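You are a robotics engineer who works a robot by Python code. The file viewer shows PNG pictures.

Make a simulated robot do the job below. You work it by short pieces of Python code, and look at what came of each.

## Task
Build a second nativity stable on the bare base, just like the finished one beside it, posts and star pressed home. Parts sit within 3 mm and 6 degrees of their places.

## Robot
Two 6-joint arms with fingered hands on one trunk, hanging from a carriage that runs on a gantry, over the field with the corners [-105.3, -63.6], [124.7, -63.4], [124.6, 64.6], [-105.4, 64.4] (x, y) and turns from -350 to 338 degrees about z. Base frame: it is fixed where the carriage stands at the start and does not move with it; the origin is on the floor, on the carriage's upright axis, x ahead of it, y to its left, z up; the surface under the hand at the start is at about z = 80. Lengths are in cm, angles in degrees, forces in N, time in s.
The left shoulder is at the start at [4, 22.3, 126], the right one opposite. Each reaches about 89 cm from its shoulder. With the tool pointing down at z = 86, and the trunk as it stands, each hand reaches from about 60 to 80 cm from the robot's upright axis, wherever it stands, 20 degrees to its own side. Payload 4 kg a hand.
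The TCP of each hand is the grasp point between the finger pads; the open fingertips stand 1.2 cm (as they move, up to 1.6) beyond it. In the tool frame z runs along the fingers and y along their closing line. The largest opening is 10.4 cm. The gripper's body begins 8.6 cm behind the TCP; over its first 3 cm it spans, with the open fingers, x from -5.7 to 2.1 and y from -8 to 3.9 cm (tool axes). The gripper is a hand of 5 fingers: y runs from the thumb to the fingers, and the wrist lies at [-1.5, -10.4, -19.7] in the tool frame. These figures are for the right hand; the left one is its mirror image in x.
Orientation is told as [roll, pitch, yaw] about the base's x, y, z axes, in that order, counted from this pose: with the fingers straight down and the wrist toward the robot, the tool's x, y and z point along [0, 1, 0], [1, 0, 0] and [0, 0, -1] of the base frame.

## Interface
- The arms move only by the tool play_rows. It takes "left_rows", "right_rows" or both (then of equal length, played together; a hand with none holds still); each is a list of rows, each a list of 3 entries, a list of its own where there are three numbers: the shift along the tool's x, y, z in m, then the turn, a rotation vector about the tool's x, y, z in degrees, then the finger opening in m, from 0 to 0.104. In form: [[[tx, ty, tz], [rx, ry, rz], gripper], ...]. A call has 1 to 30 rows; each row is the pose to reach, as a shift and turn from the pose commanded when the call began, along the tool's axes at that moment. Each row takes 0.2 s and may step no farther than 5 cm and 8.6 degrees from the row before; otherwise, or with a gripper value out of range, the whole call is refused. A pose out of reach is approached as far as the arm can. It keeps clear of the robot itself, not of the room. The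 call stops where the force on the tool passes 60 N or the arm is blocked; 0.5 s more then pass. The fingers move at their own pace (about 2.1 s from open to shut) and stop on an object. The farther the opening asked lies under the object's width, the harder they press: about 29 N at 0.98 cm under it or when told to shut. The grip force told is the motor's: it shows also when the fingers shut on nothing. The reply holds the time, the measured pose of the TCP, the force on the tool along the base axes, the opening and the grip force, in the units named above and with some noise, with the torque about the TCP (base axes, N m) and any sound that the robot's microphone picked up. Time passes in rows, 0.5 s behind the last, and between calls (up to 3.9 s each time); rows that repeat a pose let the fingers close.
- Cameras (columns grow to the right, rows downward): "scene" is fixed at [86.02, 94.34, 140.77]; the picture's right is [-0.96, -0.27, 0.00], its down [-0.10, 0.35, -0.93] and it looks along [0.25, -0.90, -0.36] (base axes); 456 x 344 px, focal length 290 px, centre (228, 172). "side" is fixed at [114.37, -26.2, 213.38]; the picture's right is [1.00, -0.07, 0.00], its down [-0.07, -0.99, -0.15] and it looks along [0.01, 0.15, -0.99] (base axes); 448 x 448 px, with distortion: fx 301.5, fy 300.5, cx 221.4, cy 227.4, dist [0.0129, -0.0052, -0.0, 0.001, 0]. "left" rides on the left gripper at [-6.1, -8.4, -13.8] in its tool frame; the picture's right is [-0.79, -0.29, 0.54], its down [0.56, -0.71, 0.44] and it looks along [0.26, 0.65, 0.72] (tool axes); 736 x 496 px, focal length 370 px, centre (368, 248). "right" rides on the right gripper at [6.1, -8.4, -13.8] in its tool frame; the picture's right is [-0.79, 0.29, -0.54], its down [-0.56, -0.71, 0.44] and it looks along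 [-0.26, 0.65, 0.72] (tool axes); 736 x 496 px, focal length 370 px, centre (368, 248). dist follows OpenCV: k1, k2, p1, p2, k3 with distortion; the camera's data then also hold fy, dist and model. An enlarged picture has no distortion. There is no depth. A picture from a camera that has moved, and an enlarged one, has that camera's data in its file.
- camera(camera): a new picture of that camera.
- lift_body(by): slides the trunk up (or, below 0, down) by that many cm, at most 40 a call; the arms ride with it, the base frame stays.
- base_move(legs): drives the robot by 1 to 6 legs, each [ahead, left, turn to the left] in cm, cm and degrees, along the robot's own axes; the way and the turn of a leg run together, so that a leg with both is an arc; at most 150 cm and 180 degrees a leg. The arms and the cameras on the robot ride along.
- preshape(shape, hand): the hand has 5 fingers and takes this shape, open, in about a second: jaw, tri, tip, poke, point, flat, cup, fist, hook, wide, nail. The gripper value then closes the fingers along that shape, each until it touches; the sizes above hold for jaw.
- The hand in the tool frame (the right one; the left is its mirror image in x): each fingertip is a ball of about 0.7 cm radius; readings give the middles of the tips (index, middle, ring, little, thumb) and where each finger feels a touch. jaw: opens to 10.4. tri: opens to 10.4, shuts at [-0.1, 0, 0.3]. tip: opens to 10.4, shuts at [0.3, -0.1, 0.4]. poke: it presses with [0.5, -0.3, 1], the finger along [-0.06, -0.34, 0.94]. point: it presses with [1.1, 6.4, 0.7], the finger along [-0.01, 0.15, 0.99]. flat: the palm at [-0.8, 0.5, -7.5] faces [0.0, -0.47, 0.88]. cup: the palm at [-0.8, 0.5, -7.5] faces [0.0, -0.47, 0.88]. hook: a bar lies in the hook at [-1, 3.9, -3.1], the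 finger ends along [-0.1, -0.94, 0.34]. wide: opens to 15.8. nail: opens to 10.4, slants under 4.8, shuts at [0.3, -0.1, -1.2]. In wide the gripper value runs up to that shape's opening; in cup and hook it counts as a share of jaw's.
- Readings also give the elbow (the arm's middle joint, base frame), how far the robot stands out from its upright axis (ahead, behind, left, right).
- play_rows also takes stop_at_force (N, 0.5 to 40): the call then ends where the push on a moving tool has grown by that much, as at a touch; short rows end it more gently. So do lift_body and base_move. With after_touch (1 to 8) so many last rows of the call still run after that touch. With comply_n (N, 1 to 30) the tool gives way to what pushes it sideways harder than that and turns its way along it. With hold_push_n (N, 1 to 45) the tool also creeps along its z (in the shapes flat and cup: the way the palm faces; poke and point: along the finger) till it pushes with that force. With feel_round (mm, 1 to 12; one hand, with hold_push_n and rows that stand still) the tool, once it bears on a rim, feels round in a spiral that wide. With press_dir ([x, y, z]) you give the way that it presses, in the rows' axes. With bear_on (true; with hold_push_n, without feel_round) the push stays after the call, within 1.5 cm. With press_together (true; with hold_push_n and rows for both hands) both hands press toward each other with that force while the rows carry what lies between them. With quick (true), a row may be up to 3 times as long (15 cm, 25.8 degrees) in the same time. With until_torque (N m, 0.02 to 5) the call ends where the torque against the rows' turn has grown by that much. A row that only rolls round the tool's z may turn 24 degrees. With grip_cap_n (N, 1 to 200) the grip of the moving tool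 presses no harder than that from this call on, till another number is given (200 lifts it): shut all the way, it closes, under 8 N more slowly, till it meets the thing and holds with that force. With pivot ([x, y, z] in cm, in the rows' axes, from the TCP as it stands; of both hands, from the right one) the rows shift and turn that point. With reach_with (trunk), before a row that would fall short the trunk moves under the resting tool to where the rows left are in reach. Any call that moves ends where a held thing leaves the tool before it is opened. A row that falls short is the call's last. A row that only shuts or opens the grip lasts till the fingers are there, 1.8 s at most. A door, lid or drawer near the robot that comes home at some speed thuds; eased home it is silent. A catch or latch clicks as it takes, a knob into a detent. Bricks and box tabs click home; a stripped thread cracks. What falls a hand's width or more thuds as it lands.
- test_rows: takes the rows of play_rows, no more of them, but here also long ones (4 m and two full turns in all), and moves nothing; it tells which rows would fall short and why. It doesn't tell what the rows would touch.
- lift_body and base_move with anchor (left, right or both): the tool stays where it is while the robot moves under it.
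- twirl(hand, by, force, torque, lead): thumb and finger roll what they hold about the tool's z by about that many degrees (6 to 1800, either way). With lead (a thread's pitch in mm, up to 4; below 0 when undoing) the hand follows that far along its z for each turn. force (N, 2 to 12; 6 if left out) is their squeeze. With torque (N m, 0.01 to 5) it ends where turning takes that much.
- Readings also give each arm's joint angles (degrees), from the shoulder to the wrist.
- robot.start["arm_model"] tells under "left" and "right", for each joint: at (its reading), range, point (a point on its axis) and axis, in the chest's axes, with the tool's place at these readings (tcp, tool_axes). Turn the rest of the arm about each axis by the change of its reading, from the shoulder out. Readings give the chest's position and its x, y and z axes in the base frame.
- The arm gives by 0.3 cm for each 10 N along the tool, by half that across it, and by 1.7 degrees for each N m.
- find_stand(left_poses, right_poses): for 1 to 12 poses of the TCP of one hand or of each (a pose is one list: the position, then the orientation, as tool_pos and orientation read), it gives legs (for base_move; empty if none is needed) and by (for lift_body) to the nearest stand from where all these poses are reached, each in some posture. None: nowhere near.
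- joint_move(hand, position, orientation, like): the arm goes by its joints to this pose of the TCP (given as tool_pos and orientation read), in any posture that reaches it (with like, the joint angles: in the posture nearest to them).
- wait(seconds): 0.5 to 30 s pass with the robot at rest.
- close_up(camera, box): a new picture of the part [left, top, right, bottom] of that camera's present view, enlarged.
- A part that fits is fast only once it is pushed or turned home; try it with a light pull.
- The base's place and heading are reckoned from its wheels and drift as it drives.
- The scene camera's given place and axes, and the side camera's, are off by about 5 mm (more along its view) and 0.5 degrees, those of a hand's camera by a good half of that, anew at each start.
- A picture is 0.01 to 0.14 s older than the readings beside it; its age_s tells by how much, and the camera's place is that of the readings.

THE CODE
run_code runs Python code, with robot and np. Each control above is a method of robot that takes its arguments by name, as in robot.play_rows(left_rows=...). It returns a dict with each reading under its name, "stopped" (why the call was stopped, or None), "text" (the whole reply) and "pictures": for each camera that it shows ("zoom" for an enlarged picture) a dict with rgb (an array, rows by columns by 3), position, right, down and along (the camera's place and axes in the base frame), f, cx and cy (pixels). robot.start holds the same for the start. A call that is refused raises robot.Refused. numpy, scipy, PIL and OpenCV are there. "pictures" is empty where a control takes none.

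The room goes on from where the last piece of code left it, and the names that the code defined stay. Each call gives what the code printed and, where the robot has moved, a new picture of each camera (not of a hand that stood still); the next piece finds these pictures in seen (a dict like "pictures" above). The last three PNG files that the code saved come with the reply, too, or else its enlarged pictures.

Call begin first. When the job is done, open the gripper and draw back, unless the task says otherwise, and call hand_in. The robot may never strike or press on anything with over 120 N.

Request:
begin()

```text
The code runs in /workdir/runs/start0.
time: 0.0
left_tool_pos: [59.2, 19.15, 102.78]
left_orientation: [0.0, 0.0, -0.1]
left_wrist_force: [0.4, 0.3, 0.4]
left_torque: [0.02, -0.01, -0.03]
left_width: 10.38
left_grip_force: 0.1
left_shape: jaw
left_fingertips: [[-1.07, 5.78, 0.24], [0.97, 5.86, 0.43], [3.09, 5.89, 0.06], [5.46, 5.48, -1.82], [-0.01, -5.91, 0.2]]
left_joint angles: [37.1, -14.7, 0.0, 102.0, -15.1, -101.8, -3.1]
left_elbow: [26.74, 13.75, 101.39]
right_tool_pos: [54.8, -29.39, 106.16]
right_orientation: [0.0, 0.0, 0.0]
right_wrist_force: [-0.1, -0.3, 1.4]
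right_torque: [-0.02, 0.04, -0.01]
right_width: 10.36
right_grip_force: 0.1
right_shape: jaw
right_fingertips: [[1.09, 5.78, 0.3], [-0.92, 5.91, 0.39], [-3.04, 5.93, -0.01], [-5.48, 5.52, -1.84], [0.05, -5.9, 0.16]]
right_joint angles: [36.1, 5.5, 0.0, 115.1, 6.1, -114.1, 2.6]
right_elbow: [26.58, -25.57, 100.21]
trunk travel left (down, up): [-43.3, 36.7]
robot x, y, heading: [-0.28, 0.15, 0.1]
stands out: [66.8, 9.4, 29.1, 35.6]
chest position: [-0.05, -0.09, 125.97]
chest axes: [[1.0, 0.0, 0.0], [0.0, 1.0, 0.0], [0.0, 0.0, 1.0]]
at 0 s; pictures: scene, right, left, side
```

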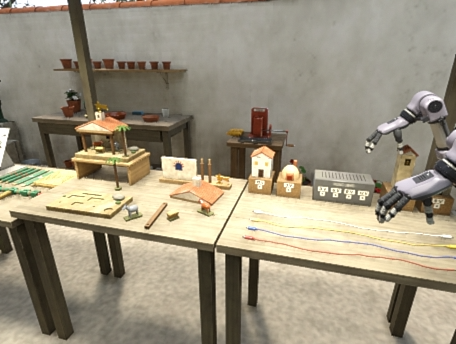

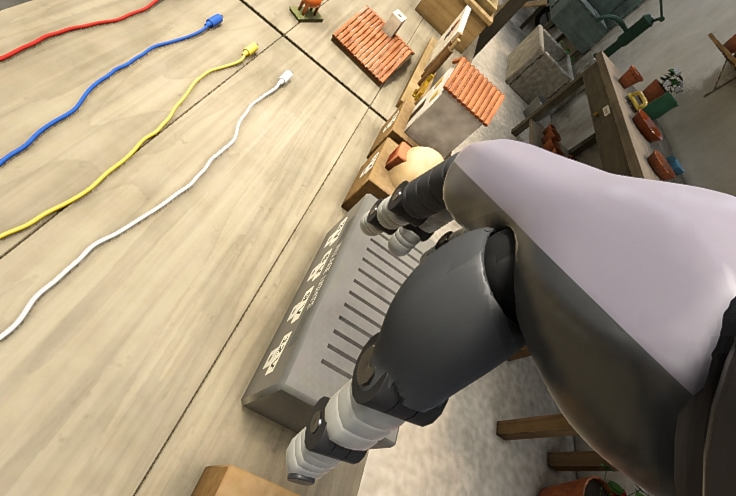

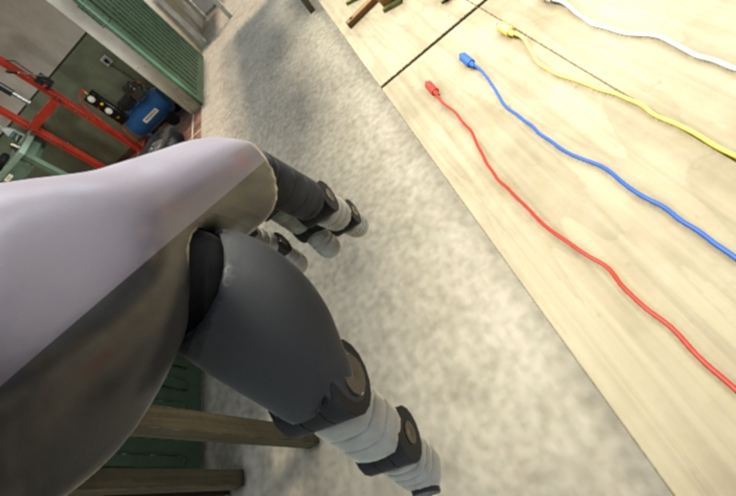

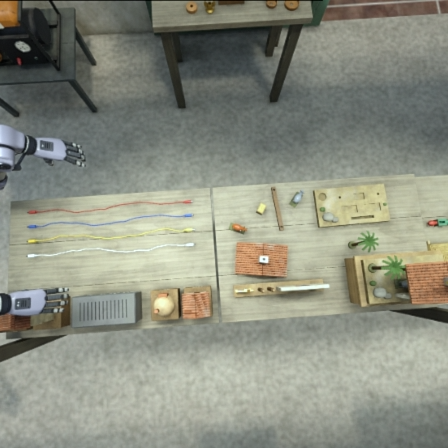

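```python
import pickle
from PIL import Image
print(robot.start.keys())
print(robot.start['arm_model'])
r=robot.close_up(camera='scene',box=[40,90,240,240]); print(r['text']); 
r2=robot.close_up(camera='side',box=[215,170,448,330]); print(r2['text']); 
```

```text
dict_keys(['stopped', 'text', 'time', 'left_tool_pos', 'left_orientation', 'left_wrist_force', 'left_torque', 'left_width', 'left_grip_force', 'left_shape', 'left_fingertips', 'left_joint angles', 'left_elbow', 'right_tool_pos', 'right_orientation', 'right_wrist_force', 'right_torque', 'right_width', 'right_grip_force', 'right_shape', 'right_fingertips', 'right_joint angles', 'right_elbow', 'trunk travel left (down, up)', 'robot x, y, heading', 'stands out', 'chest position', 'chest axes', 'pictures', 'arm_model'])
{'left': {'at': [37.14, -14.71, 0.0, 102.05, -15.05, -101.78, -3.07], 'range': [[-66.0, 170.0], [-23.0, 147.0], [0.0, 0.0], [2.0, 144.0], [-164.0, 164.0], [-115.0, 115.0], [-172.0, 172.0]], 'point': [[4.0, 15.24, 0.0], [4.0, 22.3, 0.0], [10.03, 19.68, -7.96], [26.51, 13.56, -24.7], [35.24, 13.33, -19.18], [48.78, 20.69, -3.6], [52.09, 20.7, -7.99]], 'axis': [[0.0, -1.0, 0.0], [0.7971, 0.0, 0.6038], [0.0, 0.0, 0.0], [-0.1533, -0.9672, 0.2024], [-0.6577, -0.053, -0.7514], [0.0434, -0.9985, 0.0324], [-0.6019, -0.0003, 0.7985]], 'slides': [False, False, False, False, False, False, False], 'tcp': [59.23, 19.2, -23.32], 'tool_axes': [[-0.0006, 1.0, -0.0001], [1.0, 0.0006, 0.0001], [0.0001, -0.0001, -1.0]]}, 'right': {'at': [36.14, 5.55, 0.0, 115.07, 6.08, -114.09, 2.57], 'range': [[-66.0, 170.0], [-23.0, 147.0], [0.0, 0.0], [2.0, 144.0], [-164.0, 164.0], [-115.0, 115.0], [-172.0, 172.0]], 'point': [[4.0, -15.23, 0.0], [4.0, -22.3, 0.0], [10.06, -23.3, -8.3], [26.64, -25.63, -25.87], [34.06, -25.49, -18.67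], [44.43, -30.88, -0.13], [47.74, -30.88, -4.52]], 'axis': [[0.0, -1.0, 0.0], [-0.8076, 0.0, -0.5898], [0.0, 0.0, 0.0], [-0.057, -0.9953, 0.0781], [0.4828, 0.041, 0.8748], [0.0358, -0.999, 0.027], [0.6018, 0.0, -0.7986]], 'slides': [False, False, False, False, False, False, False], 'tcp': [54.87, -29.38, -19.86], 'tool_axes': [[0.0, 1.0, -0.0001], [1.0, 0.0, 0.0], [0.0, -0.0001, -1.0]]}}
2.28 times; it has an f, cx and cy of its own
1.94 times; it has an f, cx and cy of its own
at 0 s; pictures: 002_zoom.png, 003_zoom.png
```

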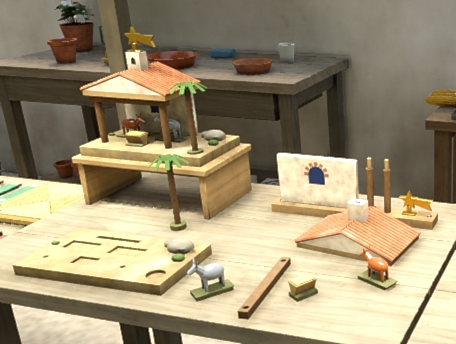

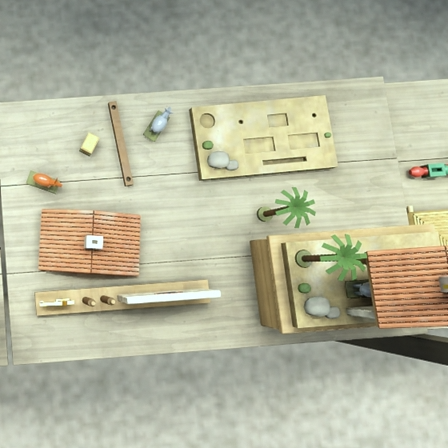

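```python
import cv2
def save(p,name,scale=2):
    im=Image.fromarray(np.asarray(p['rgb']).astype(np.uint8))
    if scale!=1: im=im.resize((int(im.width*scale),int(im.height*scale)),Image.LANCZOS)
    im.save(name)
Z={}
def zoom(cam,box,name,scale=2):
    r=robot.close_up(camera=cam,box=box); p=r['pictures']['zoom']; Z[name]=p; save(p,name+'.png',scale); return p
p=zoom('scene',[62,96,162,196],'s_model')
print({k:v for k,v in p.items() if k!='rgb'}, p['rgb'].shape)
zoom('scene',[42,165,142,235],'s_base')
zoom('scene',[140,150,240,235],'s_parts')
print({k:v for k,v in robot.start['pictures']['side'].items() if k!='rgb'})
```

```text
{'position': array([ 86.02,  94.34, 140.77]), 'right': array([-0.963 , -0.2695,  0.    ]), 'down': array([-0.0967,  0.3456, -0.9334]), 'along': array([ 0.2515, -0.8989, -0.3589]), 'f': 999.1, 'cx': 627.0, 'cy': 261.4, 'age_s': 0.109} (344, 456, 3)
{'position': array([114.37, -26.2 , 213.38]), 'right': array([ 0.9974, -0.0721,  0.    ]), 'down': array([-0.0713, -0.9861, -0.1499]), 'along': array([ 0.0108,  0.1495, -0.9887]), 'f': 301.5, 'cx': 221.4, 'cy': 227.4, 'fy': 300.5, 'dist': array([ 0.0129, -0.0052, -0.    ,  0.001 ,  0.    ]), 'model': 'radial', 'age_s': 0.081}
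at 0 s; pictures: s_model.png, s_base.png, s_parts.png
```

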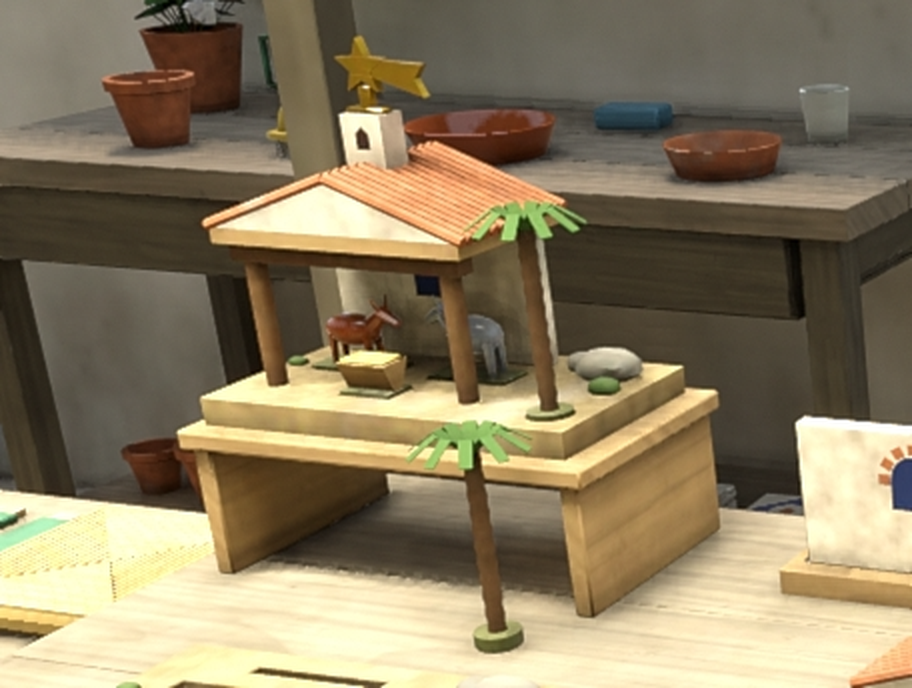

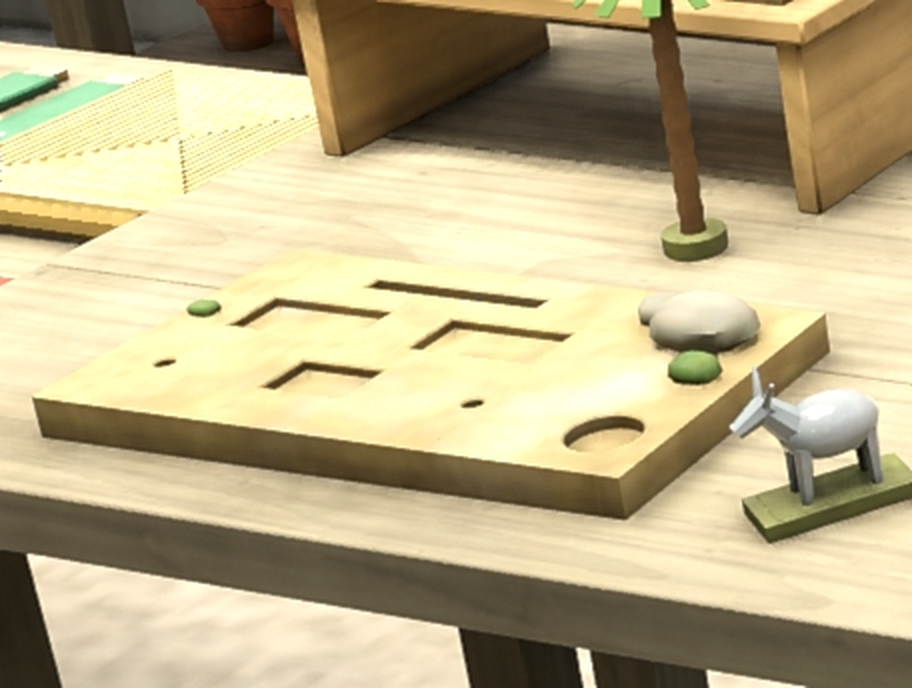

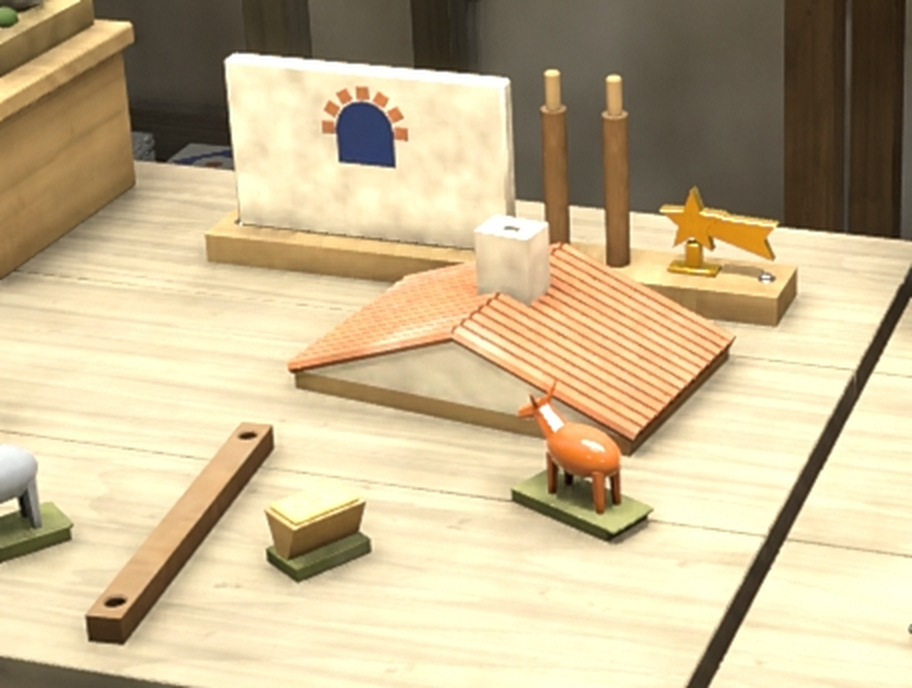

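```python
zoom('side',[305,165,400,260],'t_base')
zoom('side',[222,175,322,275],'t_parts')
zoom('side',[225,215,335,325],'t_rack')
```

```text
at 0 s; pictures: t_base.png, t_parts.png, t_rack.png
```

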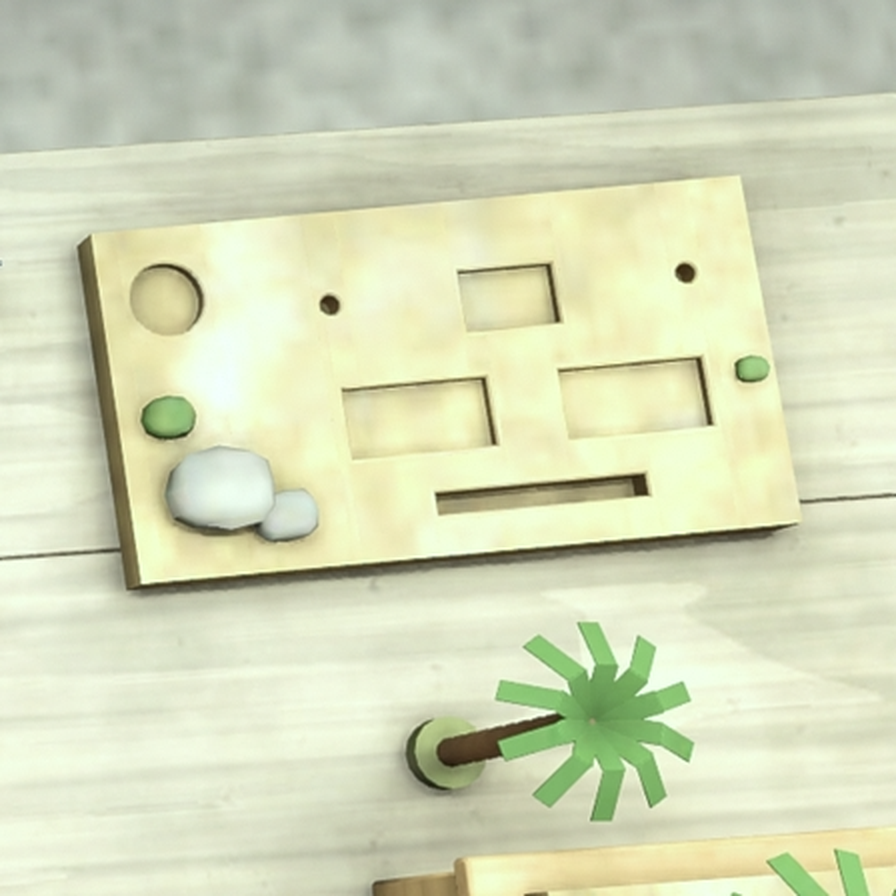

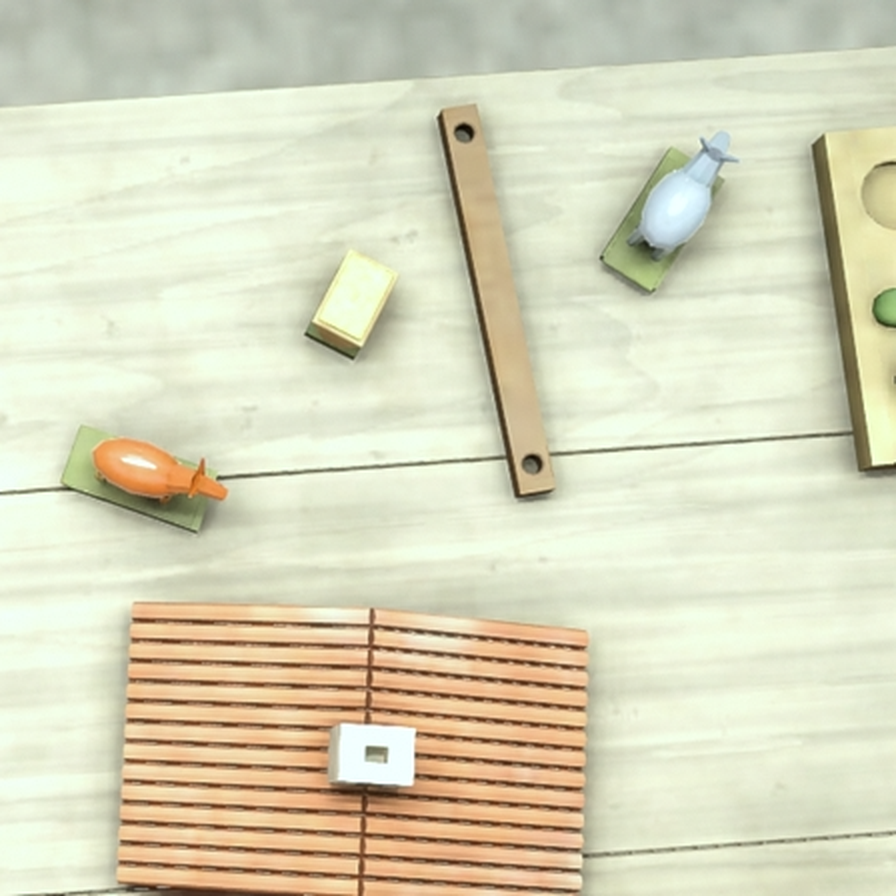

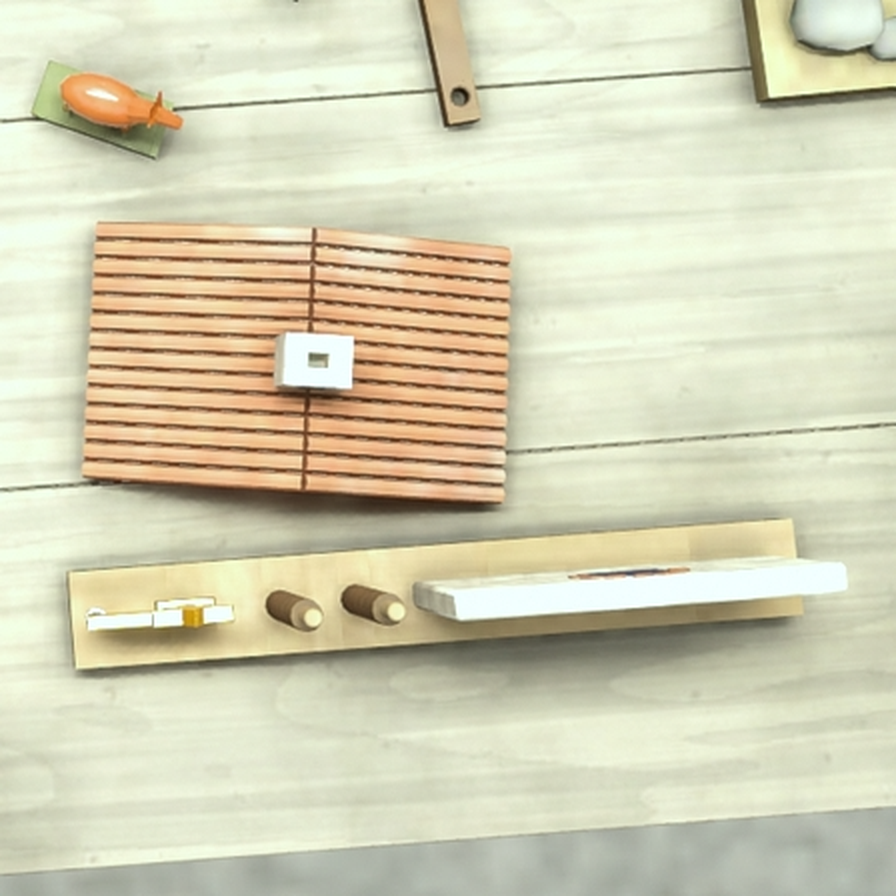

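```python
zoom('side',[338,215,448,325],'t_model')
zoom('scene',[72,98,132,143],'s_model_top')
zoom('scene',[72,125,142,178],'s_model_bot')
```

```text
at 0 s; pictures: t_model.png, s_model_top.png, s_model_bot.png
```

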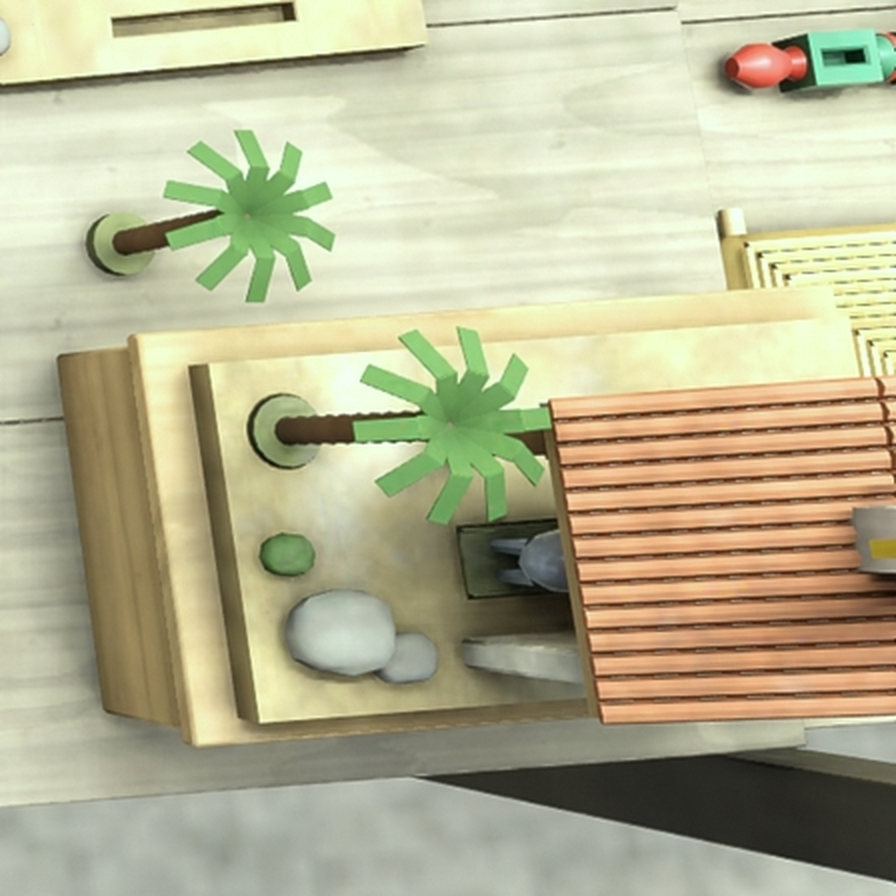

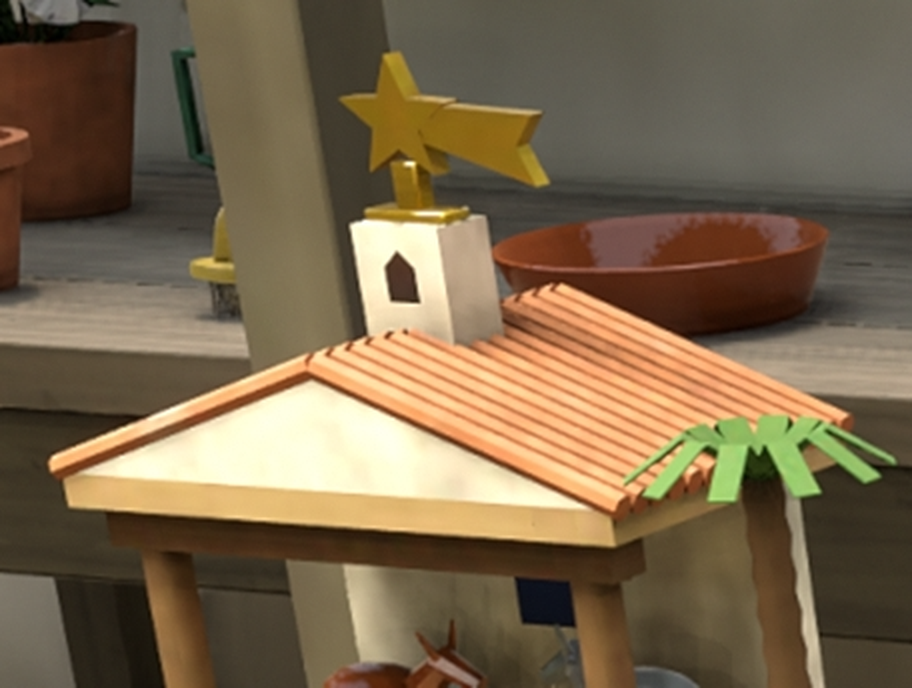

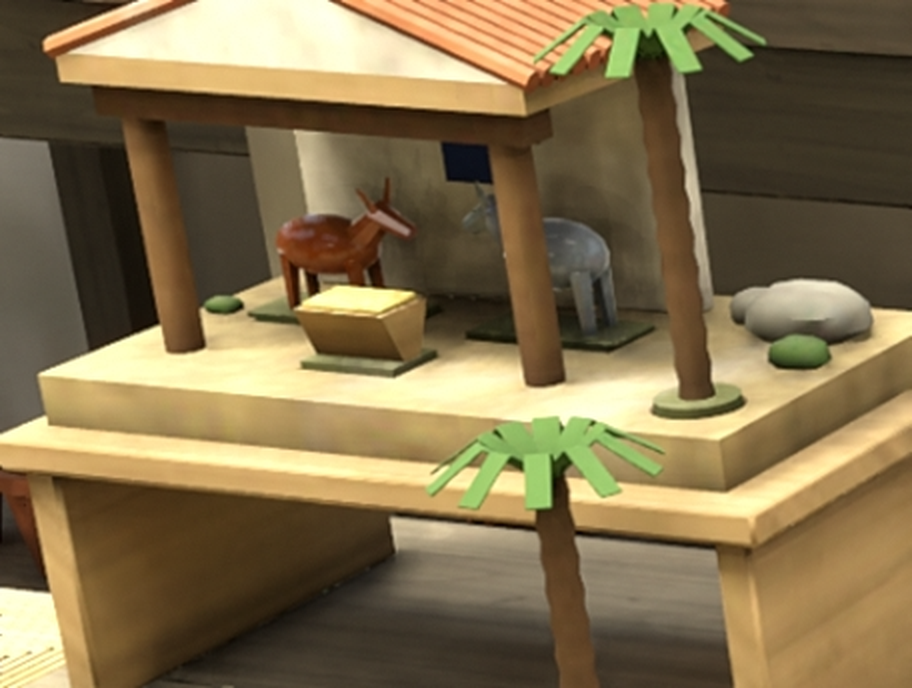

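```python
np.set_printoptions(precision=2,suppress=True,linewidth=150)
def ray(p,u,v,s=2):
    u=u/s; v=v/s
    d=np.array(p['along'])+np.array(p['right'])*(u-p['cx'])/p['f']+np.array(p['down'])*(v-p['cy'])/p.get('fy',p['f'])
    return np.array(p['position'],float), d/np.linalg.norm(d)
def hit(p,u,v,z,s=2):
    o,d=ray(p,u,v,s); return o+d*(z-o[2])/d[2]
def tri(*rays):
    A=np.zeros((3,3));b=np.zeros(3)
    for o,d in rays:
        M=np.eye(3)-np.outer(d,d);A+=M;b+=M@o
    x=np.linalg.solve(A,b)
    return x,[round(float(np.linalg.norm(np.cross(x-o,d))),2) for o,d in rays]
def proj(p,X,s=2):
    d=np.array(X,float)-p['position']; z=d@p['along']
    return np.array([p['cx']+p['f']*(d@p['right'])/z, p['cy']+p.get('fy',p['f'])*(d@p['down'])/z])*s
print({k:v for k,v in Z['t_base'].items() if k!='rgb'})
pairs={
'b_xmax_ymax':('s_base',33,399,'t_base',740,176),
'b_xmin_ymax':('s_base',620,478,'t_base',92,235),
'b_xmin_ymin':('s_base',825,313,'t_base',139,585),
'b_xmin_ymax_bot':('s_base',627,518,'t_base',78,245),
'hole_far':('s_base',165,362,'t_base',685,272),
'hole_near':('s_base',472,403,'t_base',330,304),
'palmhole':('s_base',604,433,'t_base',166,299),
'slot_a':('s_base',378,281,'t_base',650,495),
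'slot_b':('s_base',548,299,'t_base',439,515),
'ox_a':('s_base',275,298,'t_base',713,425),
'dk_a':('s_base',455,320,'t_base',498,445),
'mg_a':('s_base',303,361,'t_base',562,322),
'beam_h1':('s_parts',115,601,'t_parts',464,132),
'beam_h2':('s_parts',248,435,'t_parts',532,463),
'tower_hole':('s_parts',512,228,'t_parts',376,754),
'post1':('s_parts',552,72,'t_rack',396,610),
'post2':('s_parts',614,78,'t_rack',312,617),
'wall_a':('s_parts',226,62,'t_rack',846,562),
'wall_b':('s_parts',505,83,'t_rack',453,598),
'rack_a':('s_parts',205,234,'t_rack',792,519),
'rack_b':('s_parts',778,295,'t_rack',70,572),
'rack_c':('s_parts',797,266,'t_rack',78,667),
'star_top':('s_parts',695,187,'t_rack',193,615),
'roof_a':('s_parts',290,366,'t_rack',511,248),
'roof_b':('s_parts',636,434,'t_rack',98,222),
'roof_c':('s_parts',734,341,'t_rack',83,476),
'roof_ridge':('s_parts',455,330,'t_rack',315,229),
'palm_top':('s_model',470,428,'t_base',593,720),
'palm_foot':('s_base',694,234,'t_base',449,752),
'mpalm_top':('s_model',526,210,'t_model',450,424),
'mpalm_foot':('s_model_bot',698,397,'t_model',287,430),
'mbase_xmin_ymax':('s_model_bot',722,441,'t_model',208,365),
'mroof_xmin_ymax':('s_model_top',622,503,'t_model',552,400),
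'mroof_xmin_ymin':('s_model_top',850,418,'t_model',604,722),
'mroof_ridge':('s_model_top',308,356,'t_model',880,377),
}
for k,(a,u,v,b,u2,v2) in pairs.items():
    print(k,*tri(ray(Z[a],u,v),ray(Z[b],u2,v2)))
```

```text
{'position': array([114.37, -26.2 , 213.38]), 'right': array([ 1.  , -0.07,  0.  ]), 'down': array([-0.07, -0.99, -0.15]), 'along': array([ 0.01,  0.15, -0.99]), 'f': 1419.5, 'cx': -390.6, 'cy': 294.0, 'age_s': 0.081}
b_xmax_ymax [190.28   8.62  82.39] [0.65, 0.65]
b_xmin_ymax [158.95   7.82  82.59] [0.6, 0.6]
b_xmin_ymin [159.28  -9.03  82.71] [0.77, 0.77]
b_xmin_ymax_bot [158.88   7.88  80.62] [0.6, 0.6]
hole_far [186.93   4.11  82.57] [0.72, 0.72]
hole_near [169.87   3.71  82.62] [0.69, 0.69]
palmhole [162.15   4.5   82.61] [0.68, 0.68]
slot_a [183.76  -6.45  82.48] [0.74, 0.74]
slot_b [173.69  -6.71  82.65] [0.76, 0.76]
ox_a [187.24  -3.31  82.49] [0.78, 0.78]
dk_a [176.86  -3.62  82.54] [0.66, 0.66]
mg_a [180.78   2.11  82.5 ] [0.71, 0.71]
beam_h1 [141.04   9.34  82.02] [0.63, 0.63]
beam_h2 [142.78  -7.68  82.12] [0.69, 0.69]
tower_hole [132.68 -21.66  89.84] [0.69, 0.69]
post1 [134.57 -33.85  95.14] [0.73, 0.73]
post2 [130.58 -33.89  95.11] [0.73, 0.73]
wall_a [156.44 -33.21  93.97] [0.66, 0.66]
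wall_b [137.52 -33.52  94.25] [0.76, 0.76]
rack_a [157.9  -31.44  82.7 ] [0.77, 0.77]
rack_b [119.67 -31.54  83.06] [0.64, 0.64]
rack_c [119.74 -36.41  82.96] [0.67, 0.67]
star_top [125.5  -33.82  88.59] [0.71, 0.71]
roof_a [144.6  -16.18  82.1 ] [0.58, 0.58]
roof_b [122.62 -13.24  82.3 ] [0.63, 0.63]
roof_c [120.89 -26.61  82.05] [0.76, 0.76]
roof_ridge [133.59 -14.79  86.38] [0.61, 0.61]
palm_top [172.64 -17.7   96.99] [0.97, 0.97]
palm_foot [173.13 -17.75  81.56] [0.76, 0.76]
mpalm_top [173.34 -27.96 110.04] [0.92, 0.92]
mpalm_foot [173.79 -28.06  95.09] [0.79, 0.79]
mbase_xmin_ymax [170.62 -24.74  94.64] [0.74, 0.74]
mroof_xmin_ymax [178.92 -27.42 107.68] [0.66, 0.66]
mroof_xmin_ymin [179.07 -40.83 107.72] [0.83, 0.83]
mroof_ridge [190.11 -27.35 111.86] [0.74, 0.74]
at 0 s; pictures: none, as the robot has not moved
```

```python
from scipy.spatial.transform import Rotation as Rot
from scipy.optimize import least_squares
AM=robot.start['arm_model']
R0=np.array([[0,1,0],[1,0,0],[0,0,-1]],float).T
def ori2R(o): return Rot.from_euler('xyz',o,degrees=True).as_matrix()@R0
def R2ori(R): return Rot.from_matrix(R@R0.T).as_euler('xyz',degrees=True)
def rotm(a,th):
    K=np.array([[0,-a[2],a[1]],[a[2],0,-a[0]],[-a[1],a[0],0]]);return np.eye(3)+np.sin(th)*K+(1-np.cos(th))*K@K
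JI=[0,1,3,4,5,6]
_AM={h:dict(at=np.array(AM[h]['at']),P=np.array(AM[h]['point']),A=np.array([np.array(a)/max(np.linalg.norm(a),1e-9) for a in AM[h]['axis']]),
      tcp=np.array(AM[h]['tcp']),T=np.array(AM[h]['tool_axes']).T,rng=np.array(AM[h]['range'])) for h in AM}
def fk(h,q,full=False):
    m=_AM[h];R=np.eye(3);t=np.zeros(3);pts=[];axs=[]
    for i in range(7):
        pts.append(R@m['P'][i]+t);axs.append(R@m['A'][i])
        if i==2: continue
        Ri=rotm(m['A'][i],np.radians(q[i]-m['at'][i]));ti=m['P'][i]-Ri@m['P'][i]
        t=R@ti+t;R=R@Ri
    if full: return R@m['tcp']+t,R@m['T'],np.array(pts),np.array(axs)
    return R@m['tcp']+t,R@m['T']
def ik(h,p,R,q0,it=40):
    m=_AM[h];q=np.array(q0,float)
    for k in range(it):
        x,Rx,pts,axs=fk(h,q,True)
        e=np.r_[p-x,20*Rot.from_matrix(R@Rx.T).as_rotvec()]
        if np.linalg.norm(e)<0.02: return q,True
        J=np.array([np.r_[np.cross(axs[i],x-pts[i]),20*axs[i]] for i in JI]).T
        dq=np.linalg.solve(J.T@J+0.5*np.eye(6),J.T@e)
        s=np.abs(dq).max()
        if s>0.5: dq*=0.5/s
        q[JI]+=np.degrees(dq); q=np.clip(q,m['rng'][:,0],m['rng'][:,1])
    return q,False
def Rz(a): return rotm(np.array([0,0,1.]),np.radians(a))
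def ikw(h,p,o,stand,q0):
    # stand: x,y,heading,chestz
    Rs=Rz(stand[2]);return ik(h,Rs.T@(np.array(p)-[stand[0],stand[1],stand[3]]),Rs.T@ori2R(o),q0)
def margin(h,q):
    r=_AM[h]['rng'];return min(min(q[i]-r[i,0],r[i,1]-q[i]) for i in JI)
print(fk('left',robot.start['left_joint angles'],True))
import time
t=time.time()
for cz in (126,140,150):
  for yaw in (0,-45,-90,-135):
    print('chest',cz,'yaw',yaw)
    for y in (50,35,20,5,-10,-25):
        s=''
        for x in range(20,90,5):
            best=None
            for q0 in ([37,-10,0,100,-15,-100,-3],[20,20,0,80,60,-80,-40],[20,20,0,80,-60,-80,40]):
                q,ok=ikw('left',[x,y,88],[0,0,yaw],[0,0,0,cz],q0)
                if ok: best=q;break
            s+=' %3d'%margin('left',best) if best is not None else '   .'
        print('%4d'%y,s)
print(time.time()-t)
```

```text
(array([ 59.2 ,  19.22, -23.39]), array([[-0.,  1., -0.],
       [ 1.,  0.,  0.],
       [ 0., -0., -1.]]), array([[  4.  ,  15.24,   0.  ],
       [  4.  ,  22.3 ,   0.  ],
       [ 10.02,  19.68,  -7.96],
       [ 26.49,  13.57, -24.72],
       [ 35.23,  13.33, -19.21],
       [ 48.79,  20.69,  -3.65],
       [ 52.09,  20.7 ,  -8.04]]), array([[ 0.  , -1.  ,  0.  ],
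       [ 0.8 ,  0.  ,  0.6 ],
       [ 0.  ,  0.  ,  0.  ],
       [-0.15, -0.97,  0.2 ],
       [-0.66, -0.05, -0.75],
       [ 0.04, -1.  ,  0.03],
       [-0.6 , -0.  ,  0.8 ]]))
chest 126 yaw 0
  50    .   .   .   .   .  32  41  45  44  47  31   .   .   .
  35    .   .   .   4  11  19  29  32  35  33  31  30   .   .
  20    .   .   .   .   .   2   6   9  11  13  15  16   .   .
   5    .   .   .   .   .   .   .   .   .   .   0   3   .   .
 -10    .   .   .   .   .   .   .   .   .   .   .   .   .   .
 -25    .   .   .   .   .   .   .   .   .   .   .   .   .   .
chest 126 yaw -45
  50    .   .   .   .  33  48  36  30  30   .   .   .   .   .
  35    .   .   .   .  18  27  30  27  27  30  29   .   .   .
  20    .   .   .   3  11  14  16  19  23  23  23   .   .   .
   5    .   .   .   .   .   .   .   .   2   5   8   .   .   .
 -10    .   .   .   .   .   .   .   .   .   .   .   .   .   .
 -25    .   .   .   .   .   .   .   .   .   .   .   .   .   .
chest 126 yaw -90
  50    .   .   .  32  15   6   2   .   .   .   .   .   .   .
  35    .   .  17  24  17   8   4   3   8   .   .   .   .   .
  20    .   .   4   .   .   .   .   2   8  19   .   .   .   .
   5    0   .   .   .   .   .   0   6   9  11   .   .   .   .
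 -10    .   .   .   .   .   .   .   .   .   .   .   .   .   .
 -25    .   .   .   .   .   .   .   .   .   .   .   .   .   .
chest 126 yaw -135
  50    .   .   2   .   .   .   .   .   .   .   .   .   .   .
  35    .  12   .   .   .   .   .   .   .   .   .   .   .   .
  20    .   .   .   .   .   .   .   .   .   .   .   .   .   .
   5    .   .   .   .   .   .   .   .   .   .   .   .   .   .
 -10    .   .   .   .   .   .   .   .   .   .   .   .   .   .
 -25    .   .   .   .   .   .   .   .   .   .   .   .   .   .
chest 140 yaw 0
  50    .   .  19  33  45  52  56  51  47   .   .   .   .   .
  35   10  19  22  26  32  38  36  34  32  31  20   .   .   .
  20    .   0   2   4   7   9  11  12  14  15  16   .   .   .
   5    .   .   .   .   .   .   .   .   .   1   .   .   .   .
 -10    .   .   .   .   .   .   .   .   .   .   .   .   .   .
 -25    .   .   .   .   .   .   .   .   .   .   .   .   .   .
chest 140 yaw -45
  50    .  13  29  45  56  48  43  35   .   .   .   .   .   .
  35    7  20  24  30  37  45  43  42  40   .   .   .   .   .
  20    9  13  18  24  24  23  23  23  23  23   .   .   .   .
   5    .   .   .   .   .   .   0   3   6   8   .   .   .   .
 -10    .   .   .   .   .   .   .   .   .   .   .   .   .   .
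 -25    .   .   .   .   .   .   .   .   .   .   .   .   .   .
chest 140 yaw -90
  50   24  40  32  23  17  16   .   .   .   .   .   .   .   .
  35   23  28  33  25  19  17  17  23   .   .   .   .   .   .
  20   13  17  15  13  13  14  17  21   .   .   .   .   .   .
   5    .   .   .   .   2   5   8  10  12   .   .   .   .   .
 -10    .   .   .   .   .   .   .   .   .   .   .   .   .   .
 -25    .   .   .   .   .   .   .   .   .   .   .   .   .   .
chest 140 yaw -135
  50   18   7   .   .   .   .   .   .   .   .   .   .   .   .
  35    7   .   .   .   1   4   9   .   .   .   .   .   .   .
  20    .   .   .   .   .   .   2   .   .   .   .   .   .   .
   5    .   .   .   .   .   1   7   .   .   .   .   .   .   .
 -10    .   .   .   .   .   .   .   .   .   .   .   .   .   .
 -25    .   .   .   .   .   .   .   .   .   .   .   .   .   .
chest 150 yaw 0
  50   20  28  37  46  54  51  48  35   .   .   .   .   .   .
  35   21  28  36  36  35  34  32  31  30   .   .   .   .   .
  20    8   8   9  10  11  12  14  15  16   .   .   .   .   .
   5    .   .   .   .   .   .   .   1   4   .   .   .   .   .
 -10    .   .   .   .   .   .   .   .   .   .   .   .   .   .
 -25    .   .   .   .   .   .   .   .   .   .   .   .   .   .
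chest 150 yaw -45
  50   29  38  48  59  54  41   .   .   .   .   .   .   .   .
  35   24  33  42  49  46  43  41  39   .   .   .   .   .   .
  20   24  24  24  24  24  23  23  23  23   .   .   .   .   .
   5    .   .   .   .   1   3   5   7   9   .   .   .   .   .
 -10    .   .   .   .   .   .   .   .   .   .   .   .   .   .
 -25    .   .   .   .   .   .   .   .   .   .   .   .   .   .
chest 150 yaw -90
  50   40  34  29  26   .   .   .   .   .   .   .   .   .   .
  35   38  37  32  29  27  28   .   .   .   .   .   .   .   .
  20   29  29  27  26  27  26  26   .   .   .   .   .   .   .
   5    .   1   3   5   7   9  11   .   .   .   .   .   .   .
 -10    .   .   .   .   .   .   .   .   .   .   .   .   .   .
 -25    .   .   .   .   .   .   .   .   .   .   .   .   .   .
chest 150 yaw -135
  50   14  11  11   .   .   .   .   .   .   .   .   .   .   .
  35    9   6   5   6  10   .   .   .   .   .   .   .   .   .
  20    3   2   3   5   9  17   .   .   .   .   .   .   .   .
   5    .   .   1   3   5   8   .   .   .   .   .   .   .   .
 -10    .   .   .   .   .   .   .   .   .   .   .   .   .   .
 -25    .   .   .   .   .   .   .   .   .   .   .   .   .   .
43.63621163368225
at 0 s; pictures: none, as the robot has not moved
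```

```python
S={}
def upd(r):
    for k,v in r.items():
        if k not in('pictures','text'): S[k]=v
    return r
upd(robot.start)
r=upd(robot.lift_body(by=24)); print(r['text'])
r=upd(robot.base_move(legs=[[105,22,0],[0,0,-55]])); print(r['text'])
```

```text
time: 3.5
left_tool_pos: [59.25, 19.18, 126.61]
left_orientation: [0.0, 0.0, -0.1]
left_wrist_force: [-0.2, -0.1, -0.1]
left_torque: [0.02, 0.0, 0.01]
left_width: 10.38
left_grip_force: 0.2
left_shape: jaw
left_fingertips: [[-1.07, 5.78, 0.24], [0.97, 5.86, 0.43], [3.09, 5.89, 0.06], [5.46, 5.48, -1.82], [-0.01, -5.91, 0.2]]
left_joint angles: [37.4, -14.7, 0.0, 102.0, -15.1, -102.0, -3.1]
left_elbow: [26.76, 13.52, 125.35]
right_tool_pos: [54.91, -29.3, 130.0]
right_orientation: [0.0, 0.0, 0.0]
right_wrist_force: [0.6, 0.4, 0.1]
right_torque: [0.01, -0.01, 0.01]
right_width: 10.36
right_grip_force: 0.0
right_shape: jaw
right_fingertips: [[1.09, 5.78, 0.3], [-0.92, 5.91, 0.39], [-3.04, 5.93, -0.01], [-5.48, 5.52, -1.84], [0.05, -5.9, 0.16]]
right_joint angles: [36.4, 5.5, 0.0, 115.0, 6.1, -114.3, 2.6]
right_elbow: [26.67, -25.67, 124.23]
trunk travel left (down, up): [-67.3, 12.7]
robot x, y, heading: [-0.28, 0.15, 0.1]
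stands out: [66.9, 9.4, 29.1, 35.6]
chest position: [-0.04, 0.05, 149.8]
chest axes: [[1.0, 0.0, 0.0], [0.0, 1.0, 0.0], [0.0, 0.0, 1.0]]
time: 9.3
left_tool_pos: [74.15, 22.48, 126.62]
left_orientation: [-0.1, 0.0, 0.3]
left_wrist_force: [0.2, 0.8, 0.2]
left_torque: [0.02, 0.04, -0.02]
left_width: 10.38
left_grip_force: 0.1
left_shape: jaw
left_fingertips: [[-1.07, 5.78, 0.24], [0.97, 5.86, 0.43], [3.09, 5.89, 0.06], [5.46, 5.48, -1.82], [-0.01, -5.91, 0.2]]
left_joint angles: [37.4, -14.7, 0.0, 102.0, -15.1, -102.0, -3.1]
left_elbow: [41.71, 16.66, 125.23]
right_tool_pos: [69.87, -26.25, 130.13]
right_orientation: [0.0, 0.0, 0.1]
right_wrist_force: [0.0, 1.3, -0.3]
right_torque: [0.02, 0.01, 0.03]
right_width: 10.37
right_grip_force: 0.1
right_shape: jaw
right_fingertips: [[1.09, 5.78, 0.3], [-0.92, 5.91, 0.39], [-3.04, 5.93, -0.01], [-5.48, 5.52, -1.84], [0.05, -5.9, 0.16]]
right_joint angles: [36.5, 5.6, 0.0, 115.1, 6.1, -114.4, 2.6]
right_elbow: [41.59, -22.5, 123.89]
trunk travel left (down, up): [-67.1, 12.9]
robot x, y, heading: [14.67, 3.04, 0.1]
stands out: [66.8, 9.4, 29.1, 35.6]
chest position: [15.02, 3.14, 149.8]
chest axes: [[1.0, 0.0021, 0.0], [-0.0021, 1.0, 0.0], [0.0, 0.0, 1.0]]
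stops so far: 1
stopped in leg 1: the robot was blocked (the scanner: something stands in the base's way); the commanded pose is now the measured one
at 9 s; pictures: scene, right, left, side
```

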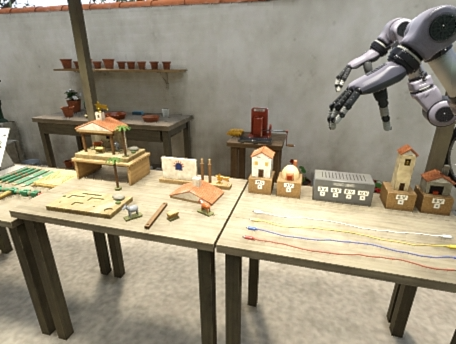

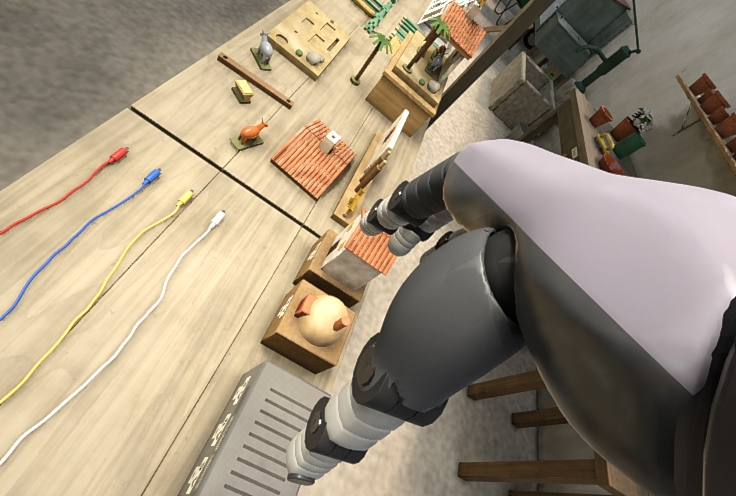

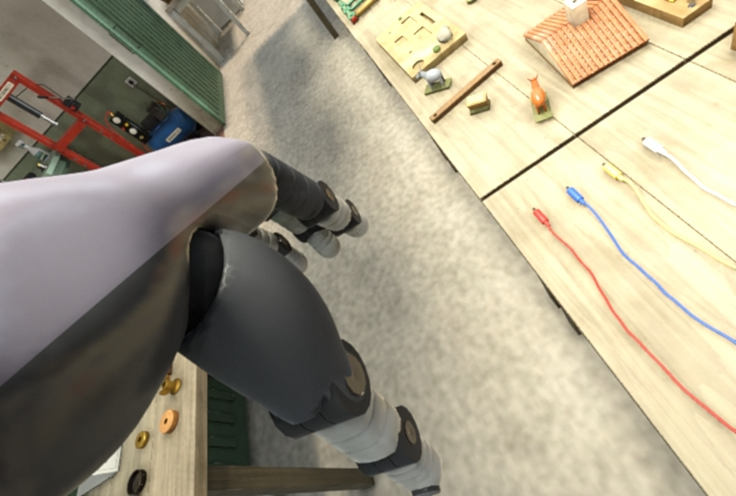

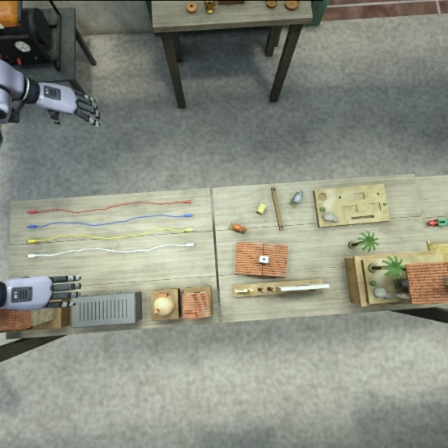

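```python
r=upd(robot.base_move(legs=[[-3,0,0],[0,30,0],[100,0,0],[0,0,-60]])); print(r['text'])
```

```text
time: 15.1
left_tool_pos: [75.74, 53.18, 126.6]
left_orientation: [-0.1, 0.0, 0.4]
left_wrist_force: [-0.1, 0.3, -0.4]
left_torque: [0.01, 0.0, -0.01]
left_width: 10.38
left_grip_force: 0.1
left_shape: jaw
left_fingertips: [[-1.07, 5.78, 0.24], [0.97, 5.86, 0.43], [3.09, 5.89, 0.06], [5.46, 5.48, -1.82], [-0.01, -5.91, 0.2]]
left_joint angles: [37.4, -14.7, 0.0, 102.0, -15.1, -102.0, -3.1]
left_elbow: [43.21, 47.51, 125.46]
right_tool_pos: [71.52, 4.68, 130.28]
right_orientation: [-0.1, -0.1, 0.2]
right_wrist_force: [-0.7, 0.2, -0.1]
right_torque: [0.0, -0.02, 0.02]
right_width: 10.37
right_grip_force: 0.1
right_shape: jaw
right_fingertips: [[1.09, 5.78, 0.3], [-0.92, 5.91, 0.39], [-3.04, 5.93, -0.01], [-5.48, 5.52, -1.84], [0.05, -5.9, 0.16]]
right_joint angles: [36.5, 5.6, 0.0, 115.1, 6.1, -114.4, 2.6]
right_elbow: [43.47, 8.26, 124.01]
trunk travel left (down, up): [-67.1, 12.9]
robot x, y, heading: [16.65, 33.65, 0.3]
stands out: [66.8, 9.4, 29.1, 35.6]
chest position: [16.64, 33.79, 149.71]
chest axes: [[1.0, 0.0042, 0.0], [-0.0042, 1.0, 0.0], [0.0, 0.0, 1.0]]
stops so far: 2
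stopped in leg 3: the robot was blocked (the scanner: something stands in the base's way); the commanded pose is now the measured one
at 15 s; pictures: scene, right, left, side
```

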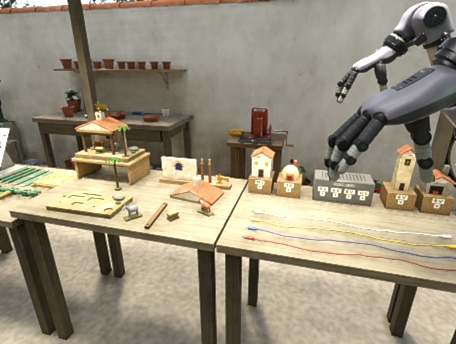

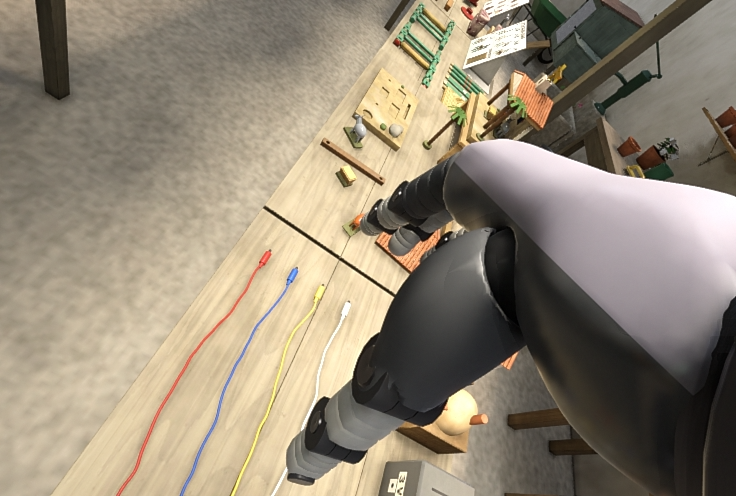

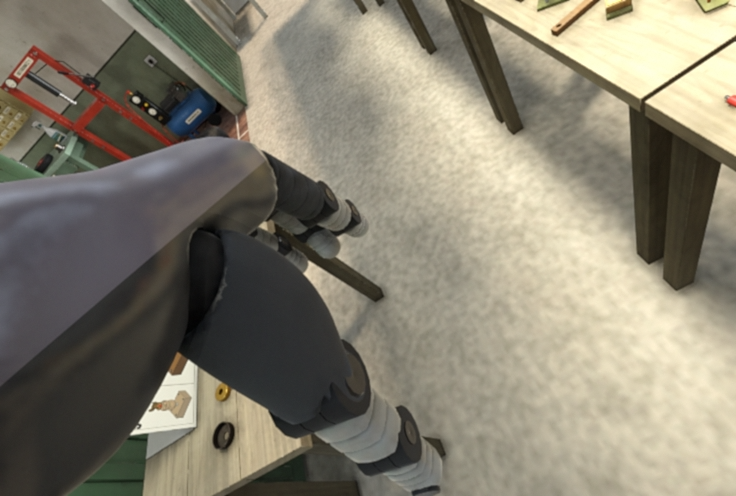

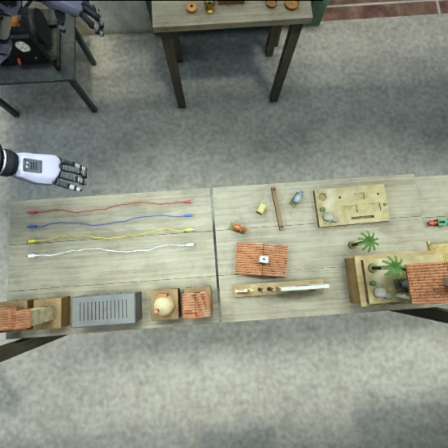

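```python
r=upd(robot.base_move(legs=[[-2,0,0],[0,10,0],[40,0,0]])); 
def brief(r=None):
    print('t',S['time'],'robot',S['robot x, y, heading'],'chest',S['chest position'],'stopped',S['stopped'])
    for h in('left','right'): print(h,S[h+'_tool_pos'],S[h+'_orientation'],'F',S[h+'_wrist_force'],'w',S[h+'_width'],'g',S[h+'_grip_force'],'q',S[h+'_joint angles'])
brief()
print(robot.find_stand(left_poses=[[178,0,90,0,0,-90]])['text'])
```

```text
t 18.9 robot [55.45, 44.18, 0.2] chest [55.37, 43.97, 149.82] stopped None
left [114.65, 63.49, 126.71] [-0.1, 0.0, 0.4] F [-0.7, -0.5, -1.4] w 10.38 g 0.0 q [37.4, -14.7, 0.0, 102.0, -15.1, -102.0, -3.1]
right [110.51, 14.89, 130.23] [-0.1, -0.1, 0.2] F [0.1, -0.6, -0.5] w 10.37 g 0.0 q [36.5, 5.6, 0.0, 115.1, 6.1, -114.5, 2.6]
legs: [[68.98, -44.98, 0.0]]
by: -30.0
at 19 s; pictures: scene, right, left, side
```

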